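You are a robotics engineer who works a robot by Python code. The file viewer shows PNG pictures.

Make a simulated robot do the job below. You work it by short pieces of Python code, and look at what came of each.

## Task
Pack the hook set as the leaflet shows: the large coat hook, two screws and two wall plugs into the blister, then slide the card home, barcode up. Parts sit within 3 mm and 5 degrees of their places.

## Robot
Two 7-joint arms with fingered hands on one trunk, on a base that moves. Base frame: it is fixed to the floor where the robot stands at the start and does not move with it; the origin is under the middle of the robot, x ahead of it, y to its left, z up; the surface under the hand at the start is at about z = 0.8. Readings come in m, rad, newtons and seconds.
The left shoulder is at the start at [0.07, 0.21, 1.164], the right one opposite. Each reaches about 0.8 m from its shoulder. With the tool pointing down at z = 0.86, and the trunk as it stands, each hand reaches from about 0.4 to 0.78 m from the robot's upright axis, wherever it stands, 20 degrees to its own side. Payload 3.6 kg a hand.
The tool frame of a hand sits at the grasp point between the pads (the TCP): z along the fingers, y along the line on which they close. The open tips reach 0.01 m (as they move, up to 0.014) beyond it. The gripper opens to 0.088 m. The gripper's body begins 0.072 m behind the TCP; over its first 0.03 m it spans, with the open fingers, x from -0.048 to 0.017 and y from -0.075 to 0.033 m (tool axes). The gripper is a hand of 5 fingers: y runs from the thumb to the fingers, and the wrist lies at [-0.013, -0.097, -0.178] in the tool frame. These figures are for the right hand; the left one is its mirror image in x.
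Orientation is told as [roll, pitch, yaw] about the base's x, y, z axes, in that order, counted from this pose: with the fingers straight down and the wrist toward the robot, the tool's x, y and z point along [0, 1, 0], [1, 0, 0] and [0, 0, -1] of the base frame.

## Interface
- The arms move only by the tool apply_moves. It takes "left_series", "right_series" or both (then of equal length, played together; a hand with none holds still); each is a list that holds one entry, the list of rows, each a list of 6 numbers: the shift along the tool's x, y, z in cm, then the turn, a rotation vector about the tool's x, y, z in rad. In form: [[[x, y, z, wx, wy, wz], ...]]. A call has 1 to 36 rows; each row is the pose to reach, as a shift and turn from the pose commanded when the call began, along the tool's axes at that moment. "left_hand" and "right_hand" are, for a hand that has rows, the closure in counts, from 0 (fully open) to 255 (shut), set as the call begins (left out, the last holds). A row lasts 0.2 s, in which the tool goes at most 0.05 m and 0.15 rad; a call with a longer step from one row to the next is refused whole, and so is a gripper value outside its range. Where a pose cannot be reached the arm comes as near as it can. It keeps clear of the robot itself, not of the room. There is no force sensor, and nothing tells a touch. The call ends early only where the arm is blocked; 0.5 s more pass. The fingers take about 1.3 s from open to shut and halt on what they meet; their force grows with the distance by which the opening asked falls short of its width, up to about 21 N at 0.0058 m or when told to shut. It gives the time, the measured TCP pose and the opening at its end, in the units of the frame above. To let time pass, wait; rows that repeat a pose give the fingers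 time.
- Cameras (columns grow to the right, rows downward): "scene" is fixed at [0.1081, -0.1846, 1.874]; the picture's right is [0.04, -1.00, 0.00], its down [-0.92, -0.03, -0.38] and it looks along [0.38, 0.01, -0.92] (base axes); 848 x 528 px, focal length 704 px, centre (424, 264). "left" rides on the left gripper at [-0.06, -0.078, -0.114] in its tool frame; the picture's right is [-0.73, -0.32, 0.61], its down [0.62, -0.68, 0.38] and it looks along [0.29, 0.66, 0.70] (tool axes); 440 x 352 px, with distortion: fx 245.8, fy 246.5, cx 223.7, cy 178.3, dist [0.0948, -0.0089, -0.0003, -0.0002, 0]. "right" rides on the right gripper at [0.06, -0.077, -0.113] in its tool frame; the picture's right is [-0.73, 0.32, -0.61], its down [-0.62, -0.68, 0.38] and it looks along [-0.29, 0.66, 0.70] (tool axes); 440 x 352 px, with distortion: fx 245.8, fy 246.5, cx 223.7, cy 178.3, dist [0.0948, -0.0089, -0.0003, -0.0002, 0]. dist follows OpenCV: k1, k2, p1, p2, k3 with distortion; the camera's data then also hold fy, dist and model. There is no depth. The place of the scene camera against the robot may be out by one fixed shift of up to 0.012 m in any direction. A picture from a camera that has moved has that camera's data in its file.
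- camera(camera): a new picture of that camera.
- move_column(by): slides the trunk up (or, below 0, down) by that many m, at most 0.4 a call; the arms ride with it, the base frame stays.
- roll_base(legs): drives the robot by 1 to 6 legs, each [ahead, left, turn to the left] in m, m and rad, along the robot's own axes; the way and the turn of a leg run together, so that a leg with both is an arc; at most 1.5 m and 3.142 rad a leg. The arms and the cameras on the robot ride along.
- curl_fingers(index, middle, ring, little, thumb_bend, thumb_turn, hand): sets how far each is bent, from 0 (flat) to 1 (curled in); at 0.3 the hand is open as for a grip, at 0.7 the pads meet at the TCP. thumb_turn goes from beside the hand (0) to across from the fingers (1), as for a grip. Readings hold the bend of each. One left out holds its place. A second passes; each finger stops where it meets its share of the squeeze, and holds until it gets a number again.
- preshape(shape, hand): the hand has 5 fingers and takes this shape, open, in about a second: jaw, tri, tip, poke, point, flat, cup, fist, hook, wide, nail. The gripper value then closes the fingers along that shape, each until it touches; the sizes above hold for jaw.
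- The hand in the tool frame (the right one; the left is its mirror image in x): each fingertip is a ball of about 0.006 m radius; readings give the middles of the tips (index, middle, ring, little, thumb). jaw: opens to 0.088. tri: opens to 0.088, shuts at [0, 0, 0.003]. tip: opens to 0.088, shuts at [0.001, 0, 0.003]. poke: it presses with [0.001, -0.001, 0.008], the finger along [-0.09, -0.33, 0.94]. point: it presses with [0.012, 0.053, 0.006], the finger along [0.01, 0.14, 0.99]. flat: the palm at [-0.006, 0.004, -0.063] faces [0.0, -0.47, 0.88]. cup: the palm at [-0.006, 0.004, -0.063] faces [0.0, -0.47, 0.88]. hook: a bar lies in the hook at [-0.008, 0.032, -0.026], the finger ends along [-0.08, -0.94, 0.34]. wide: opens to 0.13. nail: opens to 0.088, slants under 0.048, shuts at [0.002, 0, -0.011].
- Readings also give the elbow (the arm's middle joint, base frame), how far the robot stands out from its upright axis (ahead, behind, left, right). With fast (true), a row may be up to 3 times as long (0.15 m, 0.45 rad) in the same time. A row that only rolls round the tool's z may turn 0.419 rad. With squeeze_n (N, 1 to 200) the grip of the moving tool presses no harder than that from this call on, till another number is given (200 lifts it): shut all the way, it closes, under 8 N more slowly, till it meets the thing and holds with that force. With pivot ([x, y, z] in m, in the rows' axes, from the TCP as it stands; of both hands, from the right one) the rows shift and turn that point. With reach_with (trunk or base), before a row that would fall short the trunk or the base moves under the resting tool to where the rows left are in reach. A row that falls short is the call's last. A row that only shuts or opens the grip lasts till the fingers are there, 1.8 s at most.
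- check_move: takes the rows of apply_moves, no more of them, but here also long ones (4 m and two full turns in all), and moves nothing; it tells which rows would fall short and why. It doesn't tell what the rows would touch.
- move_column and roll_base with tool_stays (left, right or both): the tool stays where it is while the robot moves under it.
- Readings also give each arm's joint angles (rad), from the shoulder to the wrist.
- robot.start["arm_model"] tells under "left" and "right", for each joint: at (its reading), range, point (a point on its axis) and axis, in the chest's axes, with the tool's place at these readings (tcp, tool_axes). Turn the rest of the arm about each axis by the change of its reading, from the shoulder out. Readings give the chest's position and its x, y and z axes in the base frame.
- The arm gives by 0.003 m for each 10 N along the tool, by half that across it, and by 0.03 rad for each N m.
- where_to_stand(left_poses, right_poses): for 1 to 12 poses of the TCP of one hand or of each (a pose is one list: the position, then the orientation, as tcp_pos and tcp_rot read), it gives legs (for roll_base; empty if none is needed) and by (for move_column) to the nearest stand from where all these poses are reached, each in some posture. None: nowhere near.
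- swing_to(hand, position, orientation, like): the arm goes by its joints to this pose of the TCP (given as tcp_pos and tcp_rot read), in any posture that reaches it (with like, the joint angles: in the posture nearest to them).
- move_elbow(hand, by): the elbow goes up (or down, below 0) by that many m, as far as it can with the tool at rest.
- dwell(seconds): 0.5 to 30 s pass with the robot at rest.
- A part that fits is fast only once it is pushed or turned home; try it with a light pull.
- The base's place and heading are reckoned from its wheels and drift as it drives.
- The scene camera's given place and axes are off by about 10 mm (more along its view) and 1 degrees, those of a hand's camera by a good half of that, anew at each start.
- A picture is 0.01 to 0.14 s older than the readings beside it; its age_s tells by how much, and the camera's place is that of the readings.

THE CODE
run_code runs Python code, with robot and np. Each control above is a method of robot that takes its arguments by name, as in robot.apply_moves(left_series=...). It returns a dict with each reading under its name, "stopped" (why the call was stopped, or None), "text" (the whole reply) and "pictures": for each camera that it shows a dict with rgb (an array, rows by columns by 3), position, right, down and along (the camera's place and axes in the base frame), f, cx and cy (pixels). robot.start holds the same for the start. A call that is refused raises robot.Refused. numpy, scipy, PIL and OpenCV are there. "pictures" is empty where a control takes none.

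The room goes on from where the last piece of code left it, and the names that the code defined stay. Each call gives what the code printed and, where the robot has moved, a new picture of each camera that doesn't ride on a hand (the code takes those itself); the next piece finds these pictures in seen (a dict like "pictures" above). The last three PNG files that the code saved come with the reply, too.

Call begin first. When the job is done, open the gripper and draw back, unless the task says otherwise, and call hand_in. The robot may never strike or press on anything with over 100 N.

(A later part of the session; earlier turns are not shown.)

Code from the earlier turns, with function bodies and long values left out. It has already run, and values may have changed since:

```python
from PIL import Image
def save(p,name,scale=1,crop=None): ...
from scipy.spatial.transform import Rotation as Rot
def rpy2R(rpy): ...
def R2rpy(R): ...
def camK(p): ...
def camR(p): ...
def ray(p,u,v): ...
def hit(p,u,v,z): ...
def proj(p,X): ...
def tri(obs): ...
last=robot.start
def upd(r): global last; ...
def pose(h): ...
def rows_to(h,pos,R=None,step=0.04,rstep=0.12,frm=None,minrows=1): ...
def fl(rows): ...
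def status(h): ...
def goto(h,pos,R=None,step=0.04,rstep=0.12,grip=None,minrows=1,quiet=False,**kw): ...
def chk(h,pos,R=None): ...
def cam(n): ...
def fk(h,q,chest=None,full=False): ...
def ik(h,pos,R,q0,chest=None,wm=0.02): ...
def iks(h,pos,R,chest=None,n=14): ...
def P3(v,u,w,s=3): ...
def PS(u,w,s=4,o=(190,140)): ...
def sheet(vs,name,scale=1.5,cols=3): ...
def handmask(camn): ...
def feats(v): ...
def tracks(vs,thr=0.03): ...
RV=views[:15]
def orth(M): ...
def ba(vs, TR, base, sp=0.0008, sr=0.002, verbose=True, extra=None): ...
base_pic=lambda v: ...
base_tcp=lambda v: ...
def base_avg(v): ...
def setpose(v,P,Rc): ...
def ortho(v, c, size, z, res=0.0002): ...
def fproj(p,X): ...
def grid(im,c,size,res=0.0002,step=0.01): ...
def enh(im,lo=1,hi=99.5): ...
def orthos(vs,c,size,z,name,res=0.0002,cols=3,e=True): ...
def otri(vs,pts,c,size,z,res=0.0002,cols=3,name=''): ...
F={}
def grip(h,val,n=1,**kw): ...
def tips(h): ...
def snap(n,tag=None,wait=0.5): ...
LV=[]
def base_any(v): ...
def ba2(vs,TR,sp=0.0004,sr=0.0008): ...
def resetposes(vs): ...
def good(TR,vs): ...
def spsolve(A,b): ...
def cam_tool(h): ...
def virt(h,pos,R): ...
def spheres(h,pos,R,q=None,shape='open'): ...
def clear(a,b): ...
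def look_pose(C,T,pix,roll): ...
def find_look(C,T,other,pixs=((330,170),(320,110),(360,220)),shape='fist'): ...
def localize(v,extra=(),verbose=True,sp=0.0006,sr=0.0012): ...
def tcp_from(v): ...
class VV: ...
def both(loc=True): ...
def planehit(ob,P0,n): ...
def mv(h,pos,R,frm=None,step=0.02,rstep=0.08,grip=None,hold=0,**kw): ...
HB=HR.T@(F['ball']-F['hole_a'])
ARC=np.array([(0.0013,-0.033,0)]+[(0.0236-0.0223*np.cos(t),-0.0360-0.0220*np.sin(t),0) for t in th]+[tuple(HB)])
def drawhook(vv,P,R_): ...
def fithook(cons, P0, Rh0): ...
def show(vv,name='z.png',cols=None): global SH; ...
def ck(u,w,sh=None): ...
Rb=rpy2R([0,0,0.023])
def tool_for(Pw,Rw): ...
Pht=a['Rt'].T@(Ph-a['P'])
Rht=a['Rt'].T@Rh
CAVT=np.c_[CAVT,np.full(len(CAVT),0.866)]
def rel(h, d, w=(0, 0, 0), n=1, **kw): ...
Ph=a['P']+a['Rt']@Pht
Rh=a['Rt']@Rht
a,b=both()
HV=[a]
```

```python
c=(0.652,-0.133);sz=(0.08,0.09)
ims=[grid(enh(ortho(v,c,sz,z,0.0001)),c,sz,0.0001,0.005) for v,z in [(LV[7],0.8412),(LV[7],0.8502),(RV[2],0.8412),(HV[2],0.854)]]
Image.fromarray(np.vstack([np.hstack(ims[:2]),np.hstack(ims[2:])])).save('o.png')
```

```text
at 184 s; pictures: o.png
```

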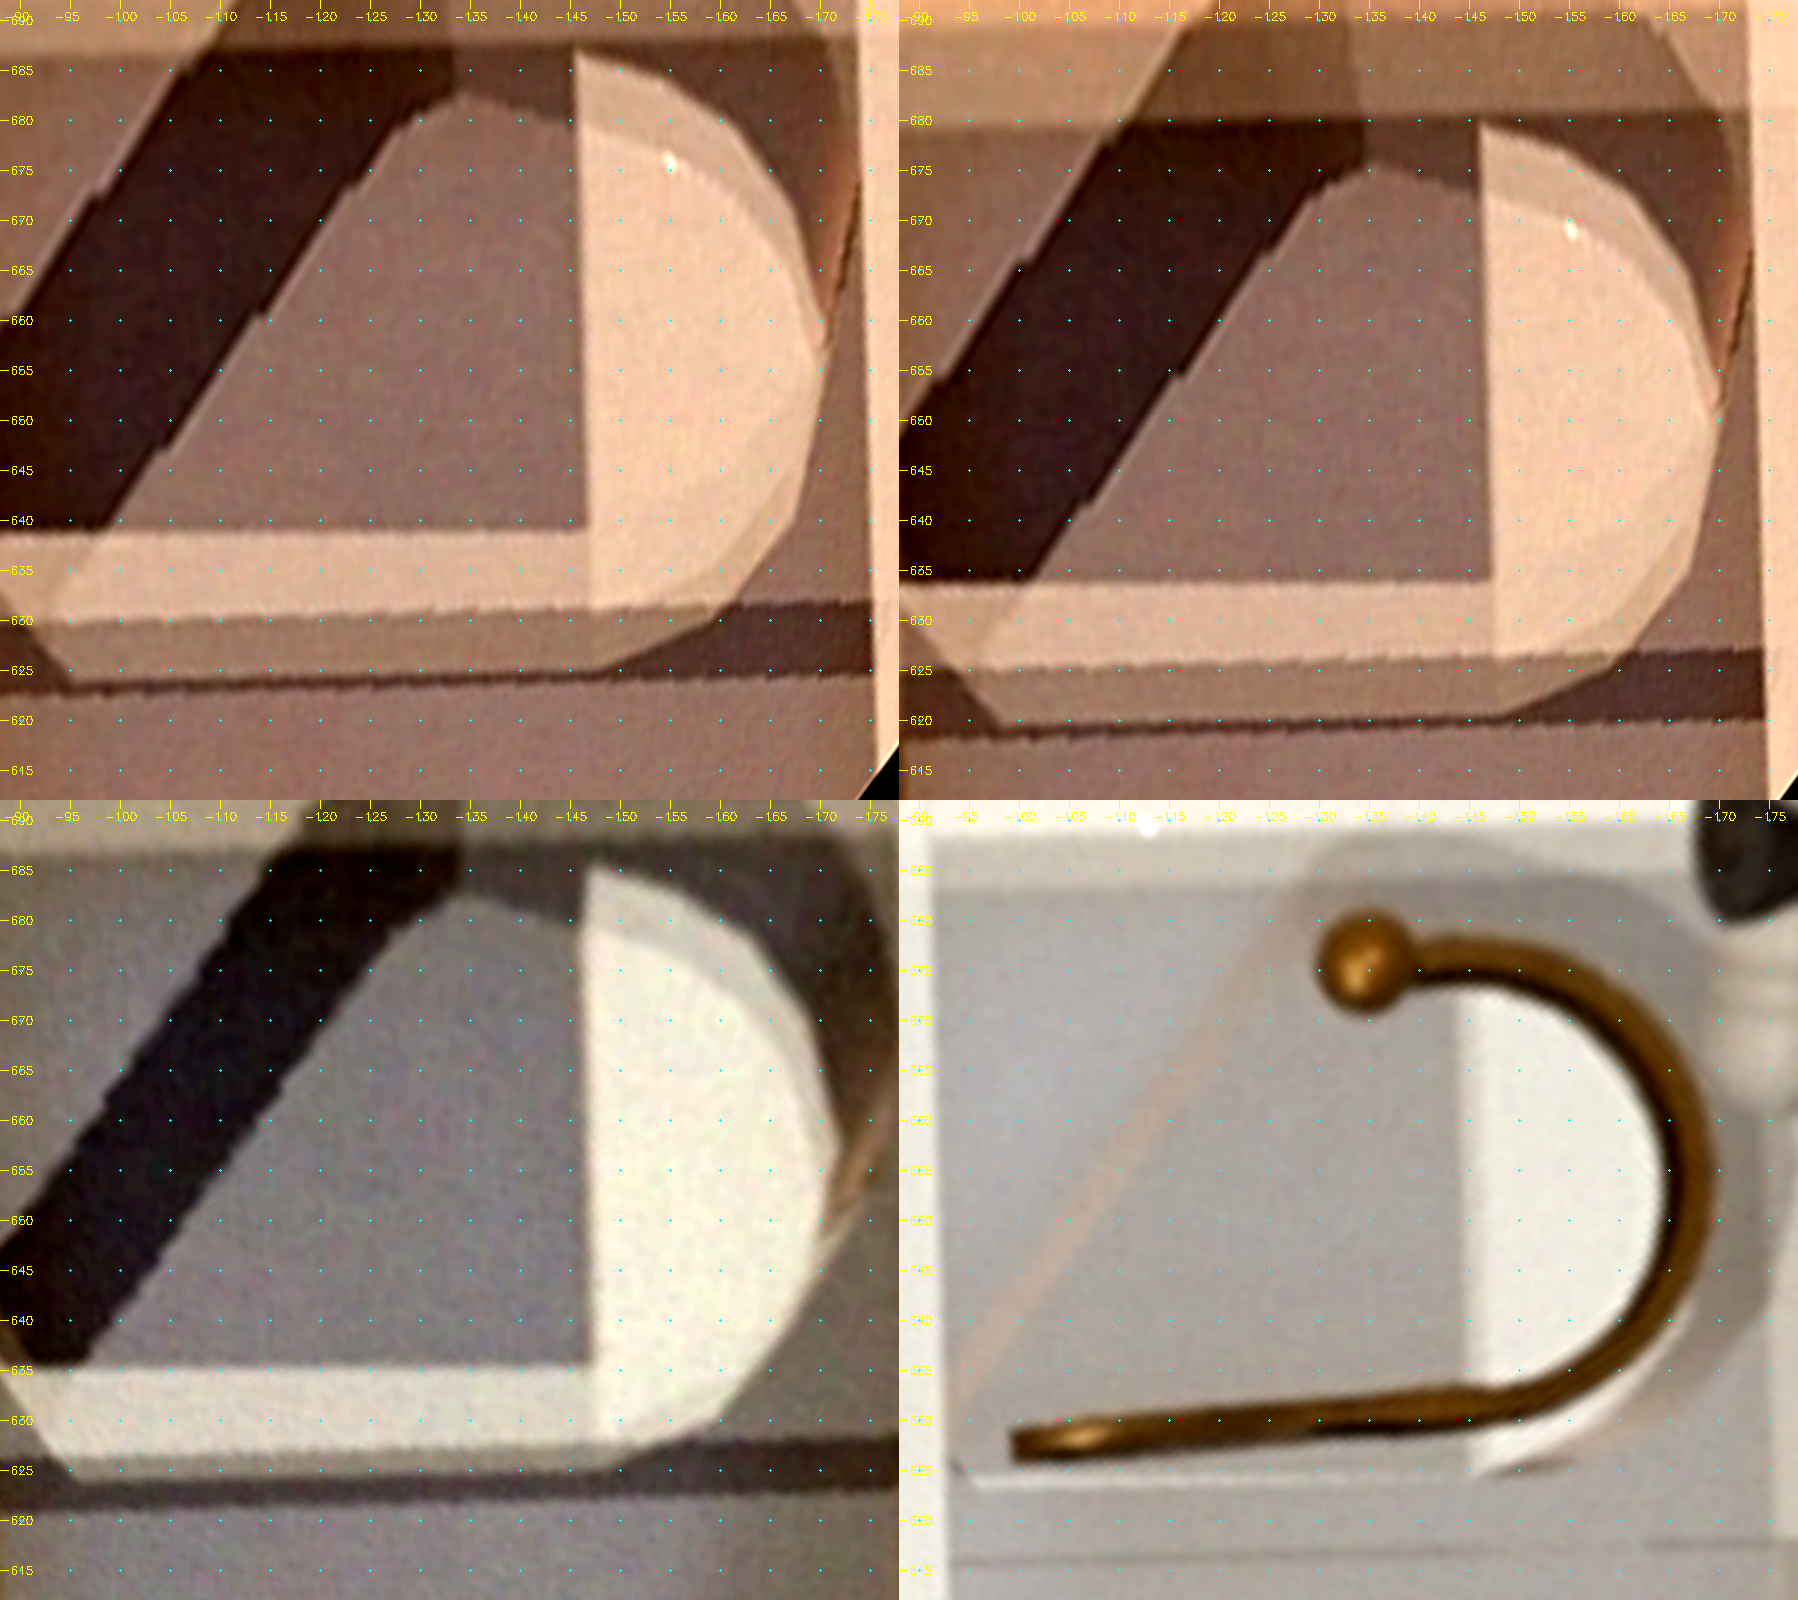

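```python
goto('right',[0.598,-0.115,0.915],rpy2R([0,0,0.023]),step=0.03)
def vis(wait=0.5,verbose=False):
    v=snap('right',wait=wait); localize(v,verbose=verbose); v['P'],v['Rt']=tcp_from(v); v['tips']=v['P']+np.array(last['right_fingertips'])@v['Rt'].T; return v
v=vis(); p0=v['P']; cum=np.zeros(3)
for d in [(0,0,0),(0,0,0),(0.5,0,0),(0.5,0,0),(0.5,0,0),(-0.5,0,0),(-0.5,0,0),(-0.5,0,0),(0,0.5,0),(0,0.5,0),(0,0.5,0),(0,-0.5,0),(0,-0.5,0),(0,-0.5,0),(0,0,-1),(0,0,-1),(0,0,-1),(0,0,-2),(0,0,-2),(0,0,-2),(0,0,4),(0,0,-4)]:
    rel('right',np.array(d)/1000); cum+=d; v=vis()
    print(d,'cum',cum,'err',((v['P']-p0)*1000-cum).round(2),'rpy',(R2rpy(v['Rt'])*1000).round(1),'read',((pose('right')[0]-v['P'])*1000).round(1))
```

```text
right pos [ 0.5982 -0.1144  0.9161] rpy [0.    0.004 0.027] gap 0.0085 t 185.9 stopped None
(0, 0, 0) cum [0. 0. 0.] err [ 0.11 -0.32 -0.75] rpy [ 2.4  3.9 28.5] read [-0.1  0.4 -0.2]
(0, 0, 0) cum [0. 0. 0.] err [ 0.08 -0.38 -0.85] rpy [ 2.5  3.7 28.7] read [-0.1  0.5 -0.1]
(0.5, 0, 0) cum [0.5 0.  0. ] err [-0.1   0.39 -0.66] rpy [ 2.   3.8 28.8] read [1.2 0.6 0.4]
(0.5, 0, 0) cum [1. 0. 0.] err [ 0.46  0.39 -1.51] rpy [ 2.1  3.8 28.3] read [ 0.3 -0.5  0.1]
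(0.5, 0, 0) cum [1.5 0.  0. ] err [-0.02  0.31 -1.48] rpy [ 2.1  3.7 28.3] read [ 0.3 -0.5  0.1]
(-0.5, 0, 0) cum [1. 0. 0.] err [-0.47  0.02 -2.31] rpy [ 2.4  3.7 28.5] read [ 0.7 -0.4 -0.3]
(-0.5, 0, 0) cum [0.5 0.  0. ] err [ 0.3  -0.12 -0.98] rpy [ 2.   3.9 28. ] read [ 0.4 -0.  -0.1]
(-0.5, 0, 0) cum [0. 0. 0.] err [-0.1   0.5  -0.73] rpy [ 2.3  3.8 28.6] read [ 0.3  0.2 -0.3]
(0, 0.5, 0) cum [0.  0.5 0. ] err [-0.1   0.01 -0.82] rpy [ 2.3  3.8 28.5] read [ 0.2  0.2 -0.3]
(0, 0.5, 0) cum [0. 1. 0.] err [ 0.01  0.41 -0.46] rpy [ 2.1  4.1 28.2] read [-0.   0.6 -0.4]
(0, 0.5, 0) cum [0.  1.5 0. ] err [-0.02 -0.16 -0.56] rpy [ 1.9  3.9 28.3] read [-0.   0.5 -0.4]
(0, -0.5, 0) cum [0. 1. 0.] err [-0.8   0.08 -1.45] rpy [ 1.8  4.2 28.1] read [ 0.2  0.6 -0.1]
(0, -0.5, 0) cum [0.  0.5 0. ] err [-0.79  0.67 -1.44] rpy [ 2.  4. 28.] read [ 0.2  0.6 -0.1]
(0, -0.5, 0) cum [0. 0. 0.] err [ 0.3   0.86 -1.2 ] rpy [ 2.5  4.  28.9] read [ 0.4 -0.4  0.1]
(0, 0, -1) cum [ 0.  0. -1.] err [ 0.55  0.59 -1.68] rpy [ 2.6  4.1 28.7] read [ 0.4 -1.1 -0.6]
(0, 0, -1) cum [ 0.  0. -2.] err [ 0.68  0.46 -1.58] rpy [ 2.3  3.7 28.5] read [0.1 0.6 0.6]
(0, 0, -1) cum [ 0.  0. -3.] err [ 0.77  0.26 -1.35] rpy [ 2.3  3.9 28.4] read [ 0.4 -0.6 -0.1]
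(0, 0, -2) cum [ 0.  0. -5.] err [ 0.37 -0.03 -2.16] rpy [ 2.6  4.2 28.3] read [-0.2  0.   0.5]
(0, 0, -2) cum [ 0.  0. -7.] err [ 0.76  0.72 -2.48] rpy [ 2.2  4.1 28. ] read [1.  0.6 1.2]
(0, 0, -2) cum [ 0.  0. -9.] err [-0.05  0.23 -1.83] rpy [ 2.2  4.  28.1] read [-0.8  0.4  0.6]
(0, 0, 4) cum [ 0.  0. -5.] err [ 0.14  0.11 -2.63] rpy [ 2.6  3.9 27.7] read [0.6 0.5 1.1]
(0, 0, -4) cum [ 0.  0. -9.] err [-0.33  0.44 -2.36] rpy [ 2.   4.2 27.6] read [-0.4  0.3  1.3]
at 209 s; pictures: scene
```

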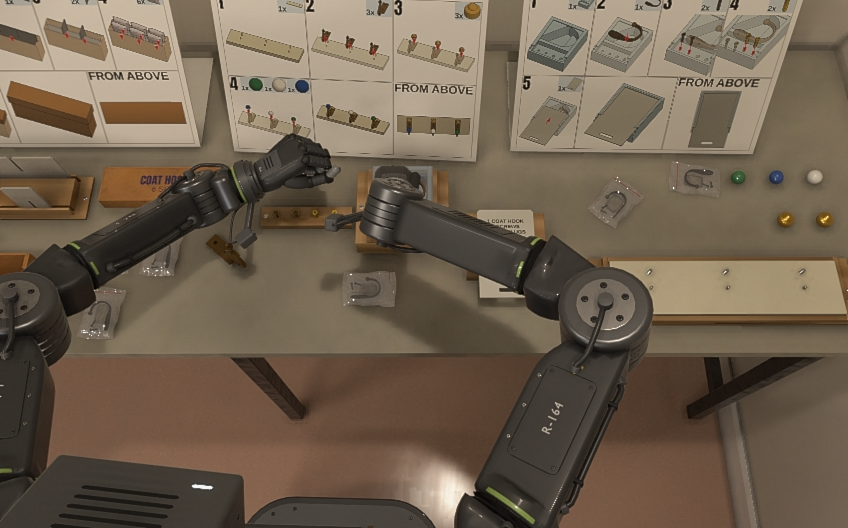

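```python
vs=[RV[1],RV[3],RV[4],LV[6],LV[7],v]
B=((0.599,-0.133),(0.024,0.08),0.856)
orthos(vs,*B,'o.png',res=0.0001,cols=2)
vs2=[RV[4],RV[9],RV[10],RV[11],RV[12],LV[4],LV[5],LV[0]]
B2=((0.624,0.028),(0.024,0.115),0.8268)
orthos(vs2,*B2,'o2.png',res=0.000125,cols=2)
```

```text
at 209 s; pictures: o.png, o2.png
```

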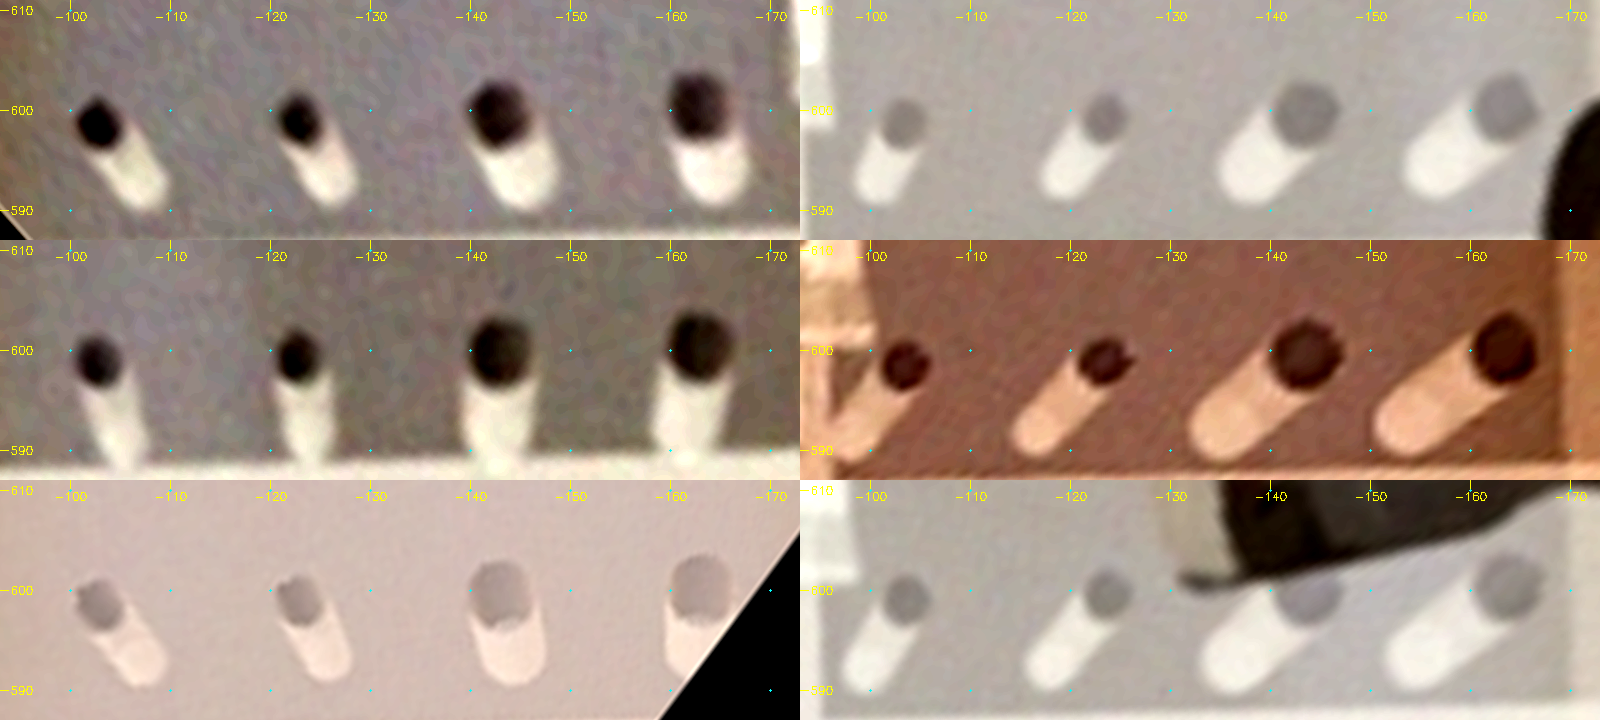

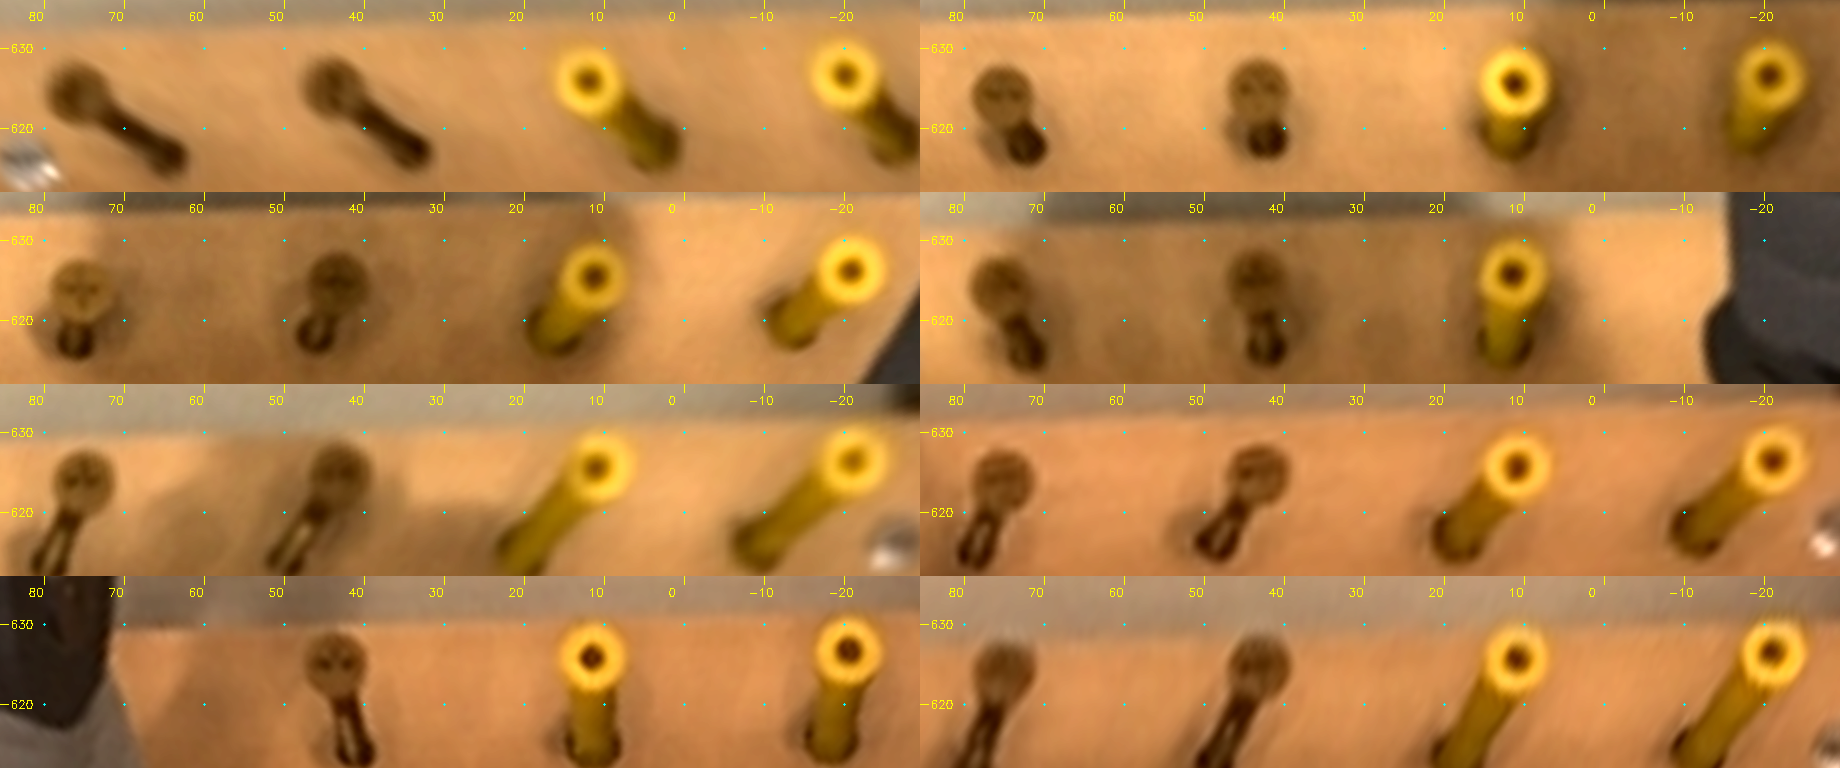

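```python
for n,pts in dict(h1=[(99,124),(903,124),(99,363),(905,365),(100,605),(906,600)],h2=[(299,119),(1104,118),(297,357),(1105,361),(300,601),(1107,594)],
   h3=[(499,115),(1305,114),(498,353),(1306,355),(500,595)],h4=[(699,107),(1504,107),(699,347),(1505,349),(701,589),(1508,588)]).items():
    F[n]=otri(vs,pts,*B,res=0.0001,cols=2,name=n)
for n,pts in dict(s1=[(78,94),(1002,95),(81,289),(1000,287),(84,482),(1002,481),(1004,673)],s2=[(334,88),(1258,89),(339,282),(1255,280),(341,474),(1258,475),(335,663),(1259,666)],
   p1=[(588,81),(1515,83),(594,277),(1513,274),(596,467),(1517,467),(592,657),(1516,659)],p2=[(845,75),(1770,76),(851,270),(853,461),(1773,460),(849,650),(1772,652)]).items():
    F[n]=otri(vs2,pts,*B2,res=0.000125,cols=2,name=n)
qs,e,m=ik('right',F['s1'],Rb,np.array(last['right_joint angles'])); print(qs,m)
oth=[spheres('right',F['s1']+[0,0,dz],Rb,qs,'pinch') for dz in (0,0.05)]
res=find_look([0.60,0.27,0.90],[0.624,0.07,0.83],oth)
res=find_look([0.56,0.26,0.90],[0.624,0.07,0.83],oth)
```

```text
h1 [ 0.5982 -0.1032  0.857 ] max res px 0.4
h2 [ 0.5986 -0.1231  0.8571] max res px 0.4
h3 [ 0.5991 -0.143   0.8571] max res px 0.2
h4 [ 0.5998 -0.163   0.857 ] max res px 0.3
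s1 [0.6237 0.0752 0.8272] max res px 0.3
s2 [0.6245 0.0433 0.8274] max res px 0.3
p1 [0.6252 0.0114 0.8275] max res px 0.3
p2 [ 0.626  -0.0206  0.8275] max res px 0.2
[ 1.4281 -0.0649 -1.9278  0.9858 -2.1836  0.9624 -1.7677] 0.33653461071845875
(320, 110) roll 1.2 [0.6868 0.145  0.8836] [ 0.63 -0.47 -1.8 ] [ 1.23  0.33 -1.42  0.32 -0.37  1.23  0.76] m 0.18 zmin 0.874 xmax 0.708 clear 0.010
(320, 110) roll 1.5 [0.676  0.1372 0.9023] [ 0.91 -0.34 -2.01] [ 1.2   0.52 -1.41  0.72 -0.36  1.06  0.53] m 0.35 zmin 0.872 xmax 0.691 clear -0.006
(330, 170) roll 1.5 [0.6477 0.1248 0.9067] [ 0.89 -0.42 -2.21] [ 1.25  0.41 -1.55  0.49 -0.22  1.38  0.48] m 0.03 zmin 0.873 xmax 0.676 clear -0.012
(320, 110) roll 1.8 [0.6597 0.1301 0.9169] [ 1.15 -0.17 -2.17] [ 1.16  0.62 -1.37  0.93 -0.36  1.    0.26] m 0.42 zmin 0.871 xmax 0.669 clear -0.014
(360, 220) roll 0.6 [0.6611 0.1455 0.8908] [-0.12 -0.91 -1.12] [ 1.11  0.35 -1.28  0.28 -0.16  1.31  1.26] m 0.10 zmin 0.872 xmax 0.704 clear 0.037
(330, 170) roll 0.9 [0.6583 0.1442 0.8813] [ 0.3  -0.7  -1.48] [ 1.12  0.53 -1.35  0.69 -0.3   1.05  1.1 ] m 0.36 zmin 0.871 xmax 0.689 clear 0.016
(360, 220) roll 0.9 [0.6497 0.1362 0.9057] [ 0.33 -0.88 -1.57] [ 1.12  0.47 -1.33  0.55 -0.14  1.25  1.02] m 0.17 zmin 0.877 xmax 0.680 clear 0.014
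(320, 110) roll 1.2 [0.6705 0.1554 0.8834] [ 0.63 -0.46 -1.6 ] [ 1.04  0.65 -1.19  1.   -0.63  0.75  1.04] m 0.66 zmin 0.874 xmax 0.688 clear 0.012
at 209 s; pictures: none, as the robot has not moved
```

```python
LOR=(np.array([0.635,0.165,0.90]),rpy2R([0.15,-0.8,-1.3]))
vv=virt('left',*LOR); print(vv['position'],fproj(vv,[F['s1'],F['p2'],F['s1']+[0,0,0.04]]))
q,e,m=ik('left',*LOR,np.array(last['left_joint angles'])); sp=spheres('left',*LOR,q,'fist'); print(q,m,min(c[2]-r for c,r in sp),max(c[0]+r for c,r in sp),min(clear(sp,o) for o in oth))
goto('left',[0.62,0.17,0.95],LOR[1],step=0.03)
goto('left',*LOR,step=0.02)
goto('right',[0.598,-0.10,0.93],Rb)
upd(robot.preshape(shape='tip',hand='right')); grip('right',205); tips('right')
goto('right',F['s1']+[0,0,0.06],Rb,step=0.03)
a,b=both()
mv('right',F['s1']+[0,0,0.018],Rb,frm=(a['P'],a['Rt']),step=0.01)
a,b=both(); tips('right')
show([VV(x,F['s1']+[0,0,0.005],0.06,800).ball(a['tips'][[0,4]],0.006).dot([F['s1']]) for x in (a,b)])
```

```text
[0.5295 0.275  0.914 ] [[340.8983 208.6984]
 [344.8644 164.9383]
 [305.6628 176.3199]]
[ 1.0344  0.6952 -1.2529  0.9475 -0.2627  0.9429  1.2211] 0.47084438942869833 0.8860346550332732 0.6705938099896471 0.036431073251442105
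left pos [0.6179 0.1688 0.9534] rpy [ 0.144 -0.798 -1.295] gap 0.0 t 211.4 stopped None
left pos [0.6359 0.1656 0.8989] rpy [ 0.152 -0.8   -1.305] gap 0.0 t 212.4 stopped None
right pos [ 0.5978 -0.1007  0.9308] rpy [ 0.002 -0.003  0.019] gap 0.0085 t 213.3 stopped None
right tip gap 0.015 bend [0.6, 0.93, 0.95, 0.96, 0.63, 1.0] 
    [[0.5, 14.4, 4.1], [-6.9, -2.8, -40.0], [-21.0, -6.3, -46.0], [-30.2, -7.5, -52.2], [-0.2, -14.6, 2.7]]
right pos [0.6227 0.0768 0.8821] rpy [-0.007  0.002  0.025] gap 0.015 t 219.4 stopped None
localize right 80 pts med 0.30 corr mm/mrad [ 0.7 -0.5  0.5 -0.4 -0.4 -0.2]
localize left 11 pts med 0.37 corr mm/mrad [ 0.2 -0.1  0.3 -0.7 -0.2  0.3]
TCP(vis) [0.6237 0.0761 0.8824] [-0.0056 -0.0003  0.0251] gap 0.015
localize right 47 pts med 0.52 corr mm/mrad [ 0.2 -0.4  1.4  0.3 -0.9 -0.6]
localize left 18 pts med 0.41 corr mm/mrad [ 0.3 -0.1  0.4 -0.6 -0.3  0.8]
TCP(vis) [0.626  0.075  0.8468] [-0.0061 -0.0004  0.0245] gap 0.015
right tip gap 0.015 bend [0.6, 0.93, 0.95, 0.96, 0.63, 1.0] 
    [[0.5, 14.4, 4.1], [-6.9, -2.8, -40.0], [-21.0, -6.3, -46.0], [-30.2, -7.5, -52.2], [-0.2, -14.6, 2.7]]
at 222 s; pictures: scene, z.png
```

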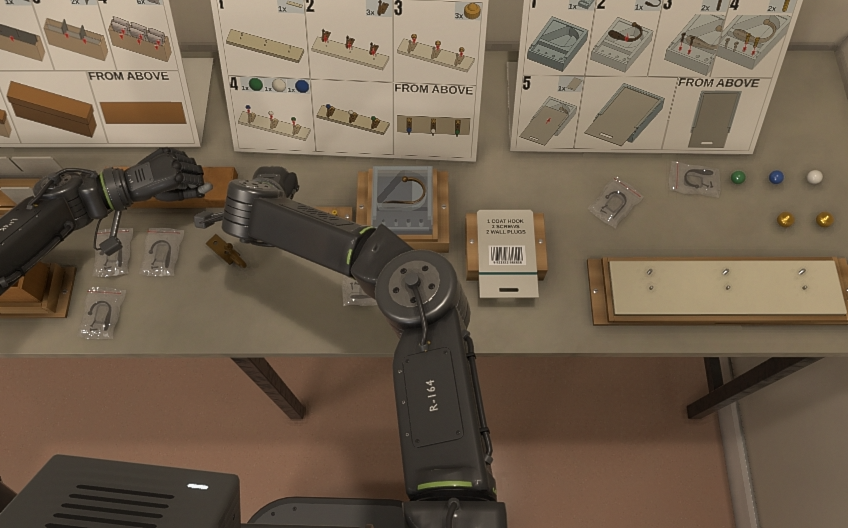

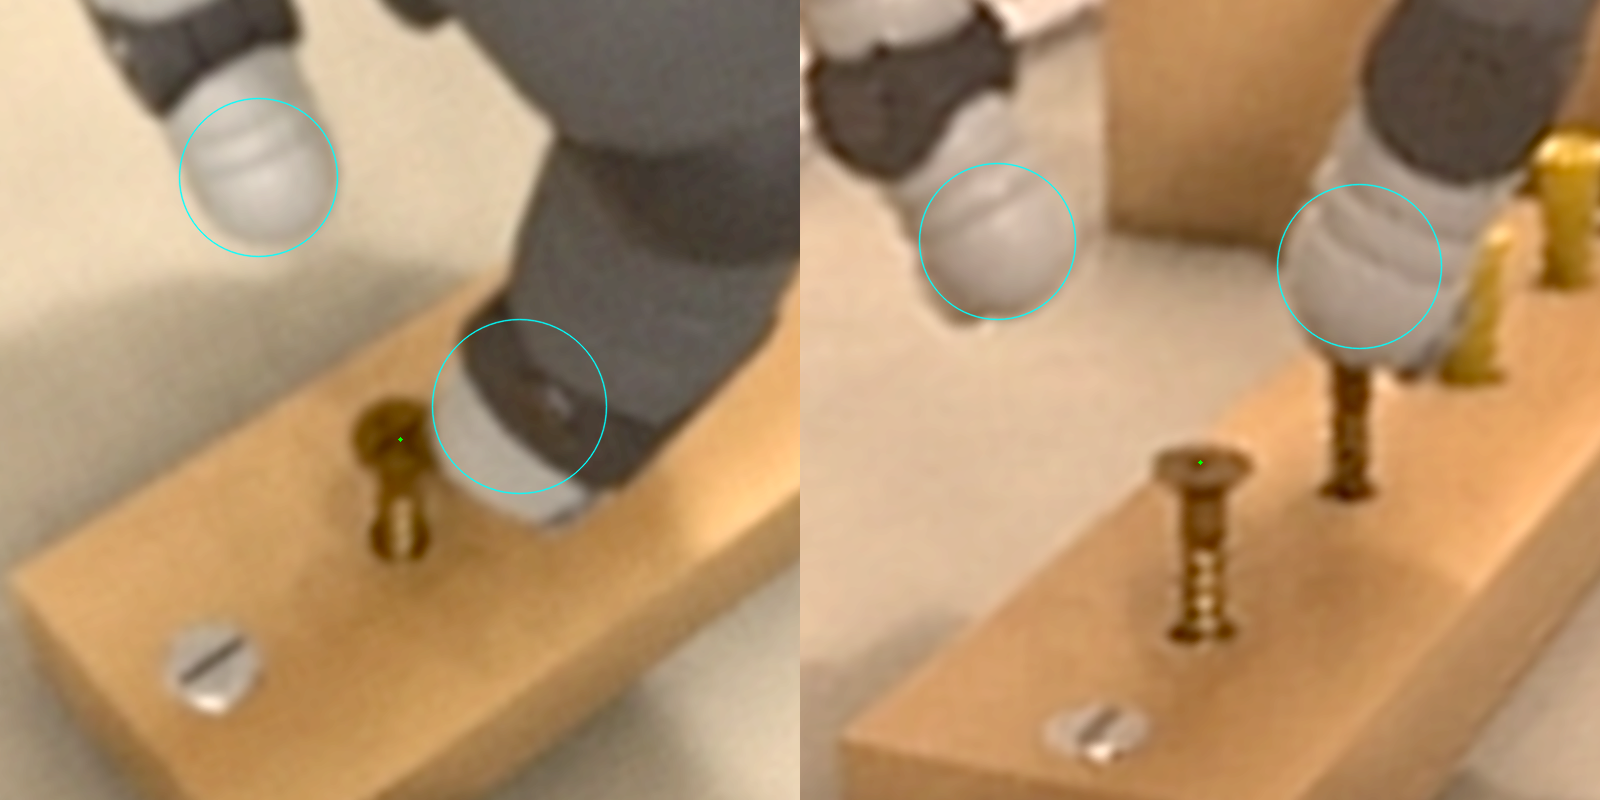

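```python
def servo(P,R=None,tol=0.0006,n=4,step=0.003,v=None,verbose=True):
    v=v or vis()
    for i in range(n):
        e=np.array(P)-v['P']; w=np.zeros(3) if R is None else Rot.from_matrix(R@v['Rt'].T).as_rotvec()
        if np.abs(e).max()<tol and np.abs(w).max()<0.012: break
        if np.abs(w).max()<0.012: w=np.zeros(3)
        rel('right',e,w,n=int(max(1,np.ceil(np.linalg.norm(e)/step),np.ceil(np.linalg.norm(w)/0.04)))); v=vis()
    if verbose: print('servo',i,'err mm',((v['P']-P)*1000).round(2),'rpy',R2rpy(v['Rt']))
    return v
servo(F['s1']+[0,0,0.006],Rb,tol=0.0008,v=a)
servo(F['s1']+[0,0,-0.0015],Rb,tol=0.0006)
a,b=both(); tips('right')
show([VV(x,F['s1']+[0,0,0.0],0.05,800).ball(a['tips'][[0,4]],0.006).dot([F['s1']]) for x in (a,b)])
```

```text
servo 3 err mm [0.6  0.78 0.59] rpy [-0.0053 -0.0018  0.0259]
servo 1 err mm [-0.51 -0.11  0.13] rpy [-0.0054 -0.001   0.0253]
localize right 35 pts med 0.39 corr mm/mrad [ 0.2 -0.4  0.4 -0.2 -0.8 -0.5]
localize left 22 pts med 0.35 corr mm/mrad [ 0.2  0.1  0.3 -0.8 -0.2  0.1]
TCP(vis) [0.6231 0.0752 0.8259] [-0.0052 -0.001   0.0251] gap 0.015
right tip gap 0.015 bend [0.6, 0.93, 0.95, 0.96, 0.63, 1.0] 
    [[0.5, 14.4, 4.1], [-6.9, -2.8, -40.0], [-21.0, -6.3, -46.0], [-30.2, -7.5, -52.2], [-0.2, -14.6, 2.7]]
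at 230 s; pictures: scene, z.png
```

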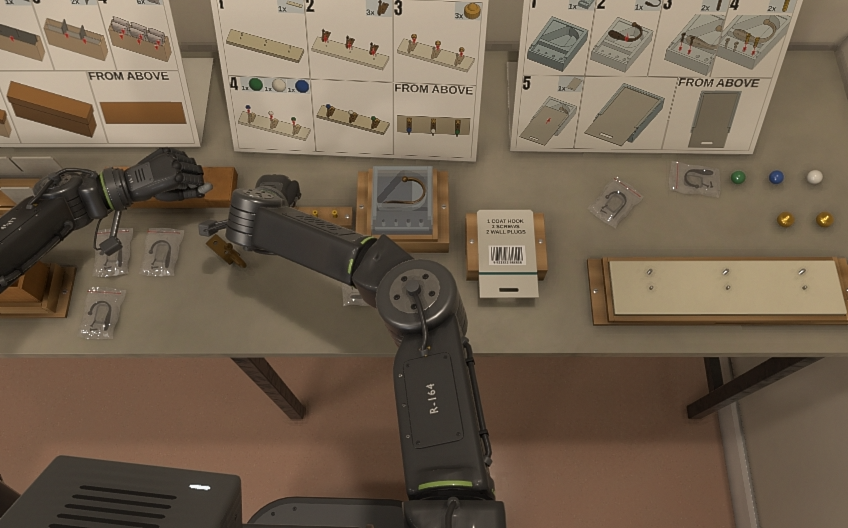

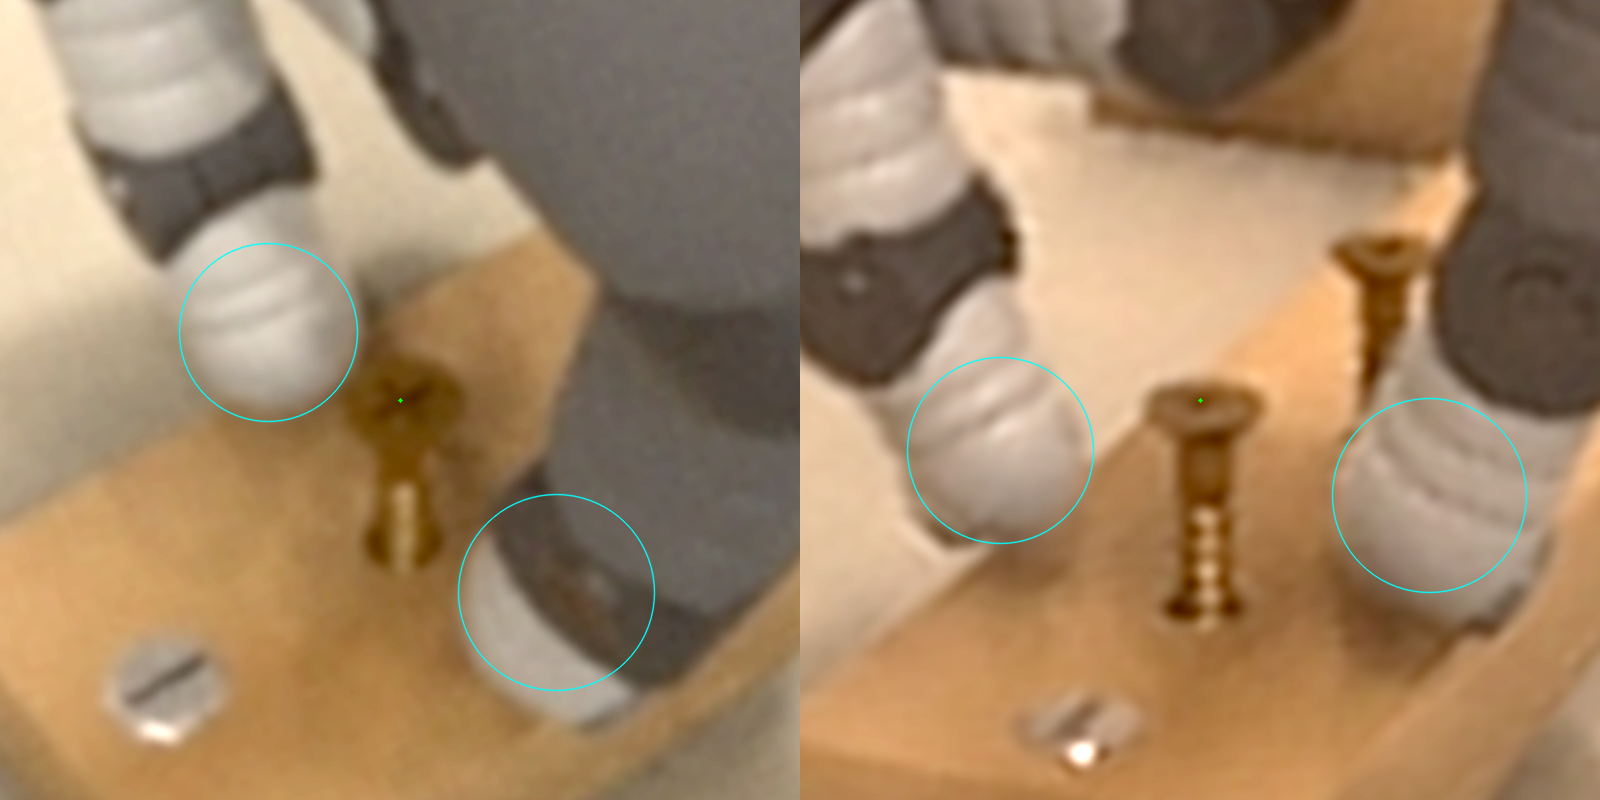

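```python
grip('right',255,squeeze_n=3); tips('right')
a,b=both(); tips('right')
show([VV(x,F['s1']+[0,0,0.0],0.05,800).dot([F['s1']]) for x in (a,b)])
```

```text
right tip gap 0.0001 bend [0.67, 0.95, 0.97, 0.98, 0.7, 1.0] 
    [[2.4, 6.3, 4.2], [-7.0, -3.4, -43.8], [-21.0, -6.1, -48.9], [-29.9, -7.2, -54.2], [0.4, -7.3, 3.0]]
localize right 35 pts med 0.54 corr mm/mrad [ 0.4 -0.5  0.3 -0.1 -0.5 -0.4]
localize left 27 pts med 0.42 corr mm/mrad [ 0.2  0.   0.3 -1.  -0.5 -0.1]
TCP(vis) [0.6235 0.0752 0.8256] [-0.0051 -0.0019  0.0252] gap 0.0004
right tip gap 0.0004 bend [0.68, 0.97, 0.98, 1.0, 0.68, 1.0] 
    [[1.6, 4.9, 4.7], [-7.8, -2.5, -42.9], [-21.9, -5.2, -51.1], [-31.1, -6.1, -55.7], [0.0, -6.7, 1.4]]
at 232 s; pictures: scene, z.png
```

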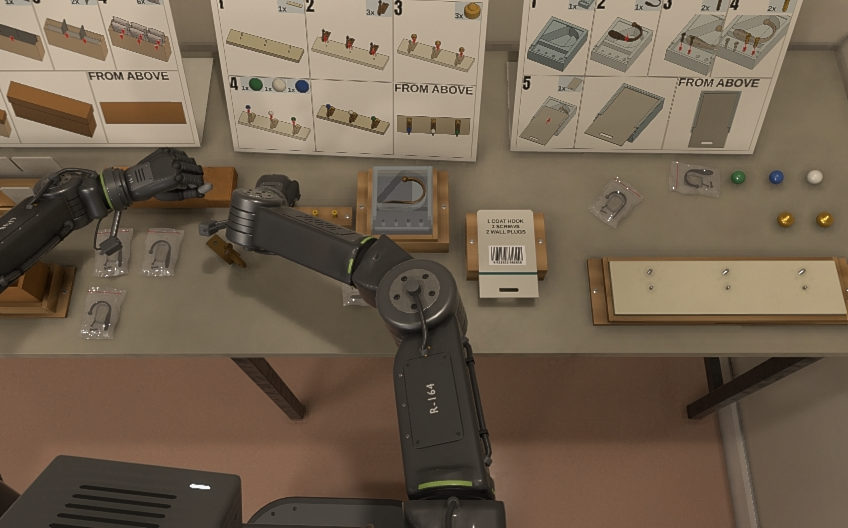

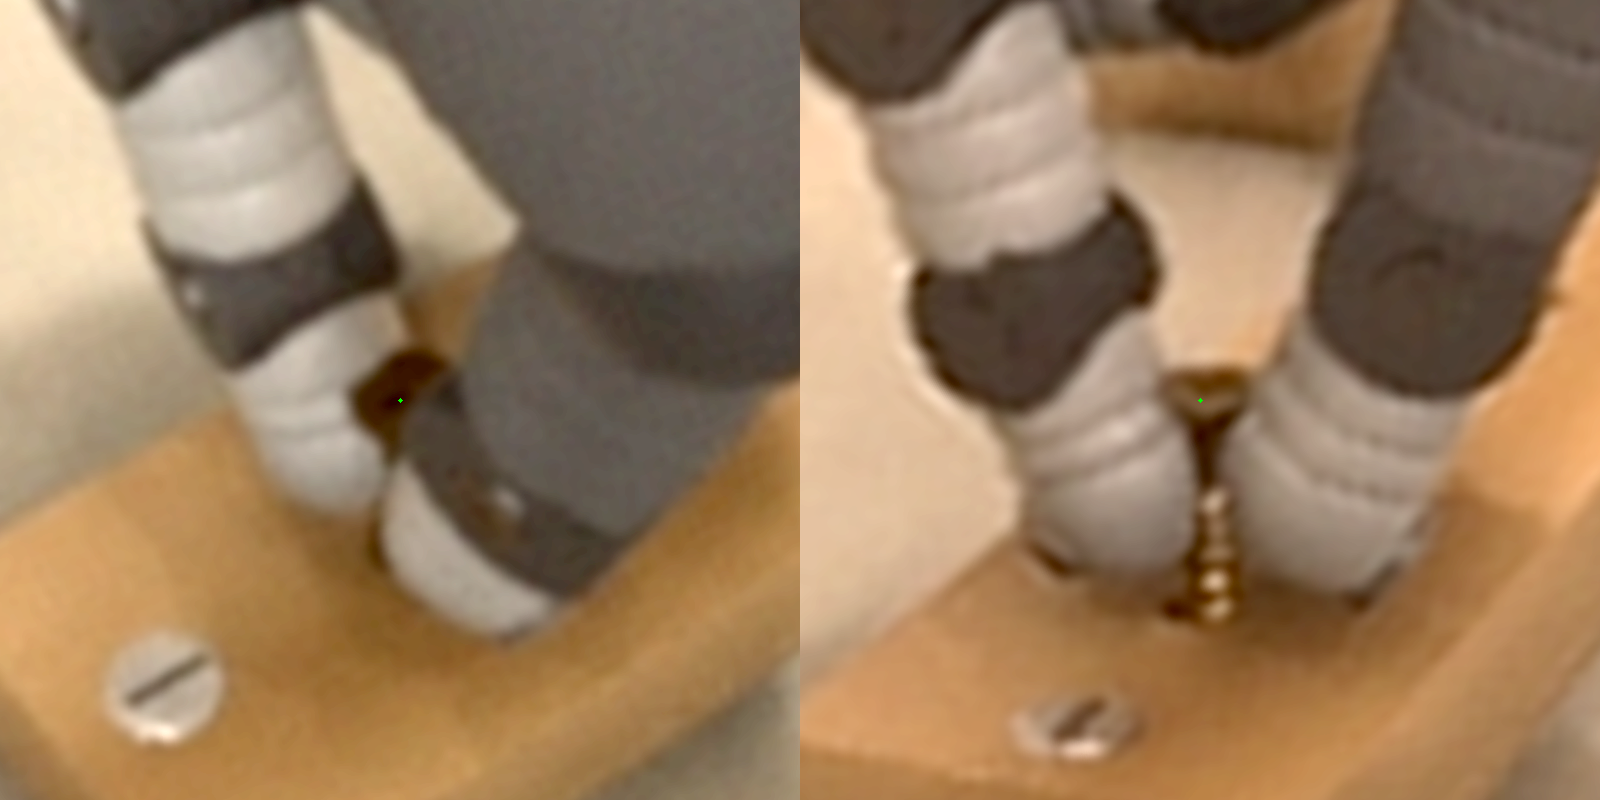

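```python
rel('right',[0,0.0003,0.006],n=4)
a,b=both(); tips('right')
show([VV(x,F['s1']+[0,0,0.0],0.05,800).dot([F['s1']]) for x in (a,b)])
```

```text
localize right 40 pts med 0.44 corr mm/mrad [-0.   0.2  0.5 -0.1 -0.7  0.1]
localize left 23 pts med 0.37 corr mm/mrad [ 0.4 -0.1  0.4 -0.7 -0.4  0.4]
TCP(vis) [0.6235 0.0754 0.8327] [-0.0053 -0.0025  0.0258] gap 0.0
right tip gap 0.0 bend [0.68, 0.97, 0.98, 1.0, 0.69, 1.0] 
    [[2.0, 5.8, 4.4], [-7.8, -2.5, -42.9], [-21.9, -5.2, -51.1], [-31.1, -6.1, -55.7], [0.1, -6.9, 2.2]]
at 234 s; pictures: scene, z.png
```

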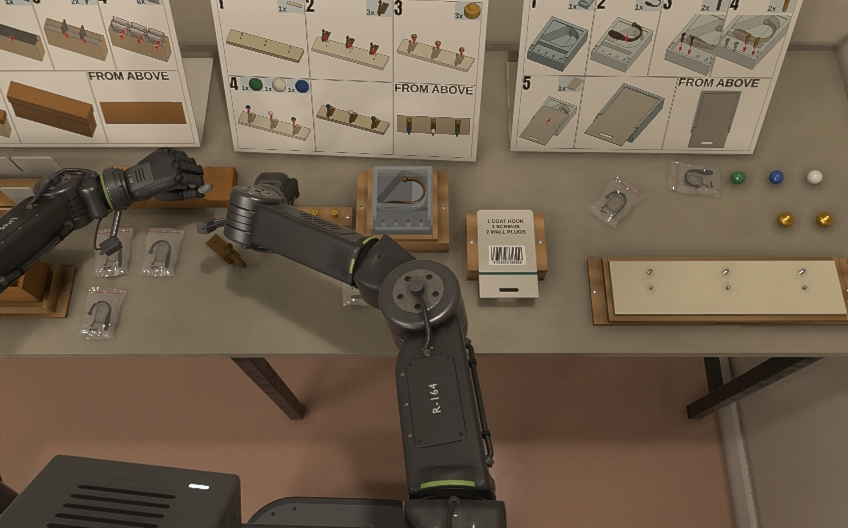

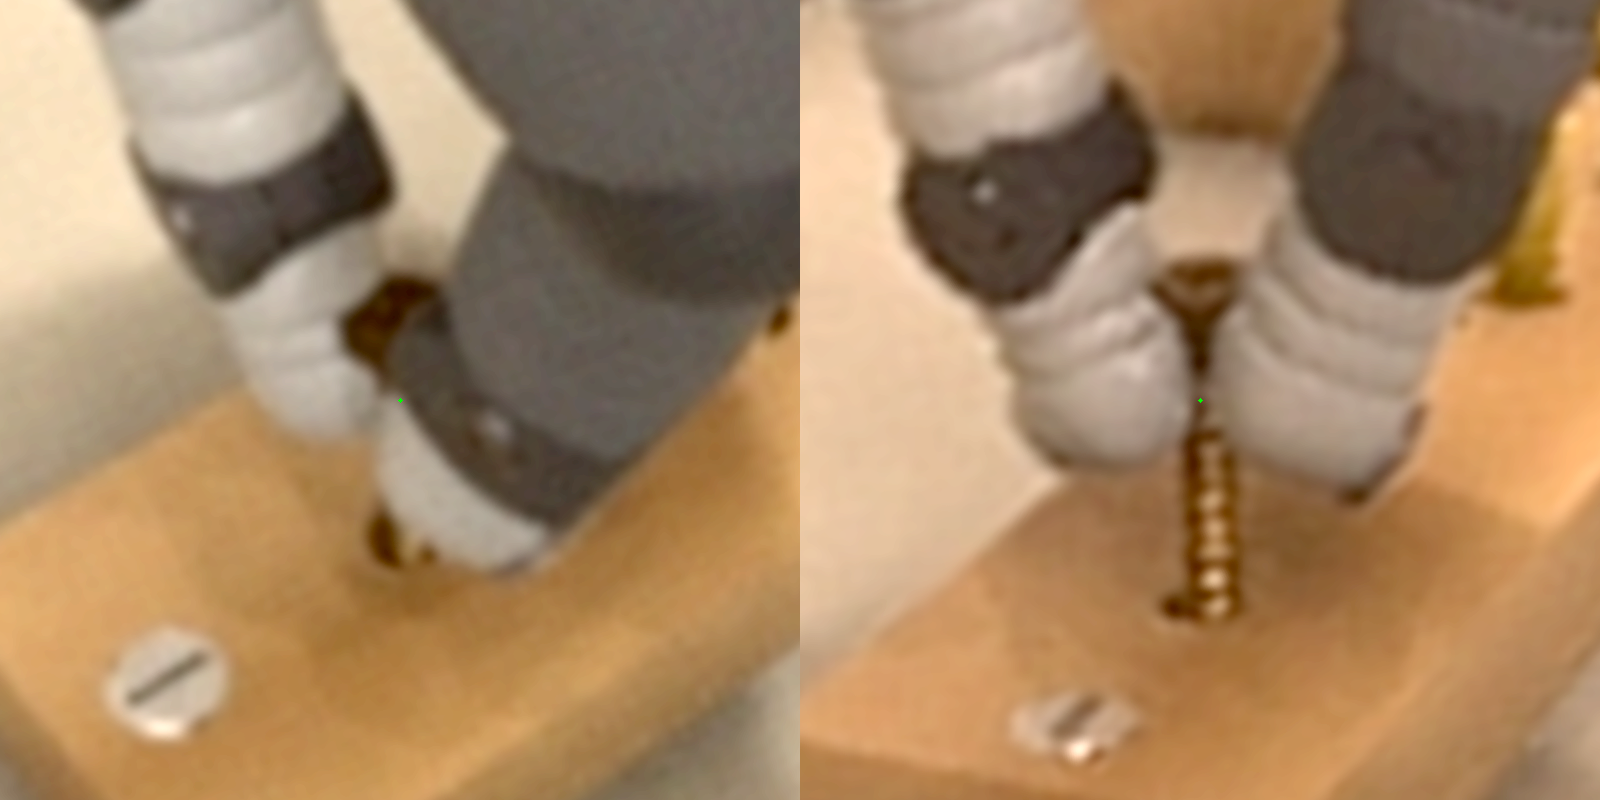

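```python
rel('right',[0,0.0,0.009],n=6)
a,b=both(); tips('right')
show([VV(x,a['P']+[0,0,-0.01],0.05,800) for x in (a,b)])
```

```text
localize right 40 pts med 0.45 corr mm/mrad [ 0.8  0.2  0.1  0.3 -0.4  0.3]
localize left 18 pts med 0.29 corr mm/mrad [ 0.4 -0.1  0.2 -0.8 -0.1  0.8]
TCP(vis) [0.6237 0.0758 0.8408] [-0.0046 -0.0009  0.0255] gap 0.0
right tip gap 0.0 bend [0.68, 0.97, 0.98, 1.0, 0.69, 1.0] 
    [[1.8, 5.3, 3.9], [-7.8, -2.5, -42.9], [-21.9, -5.2, -51.1], [-31.1, -6.1, -55.7], [1.7, -7.9, 3.8]]
at 236 s; pictures: scene, z.png
```

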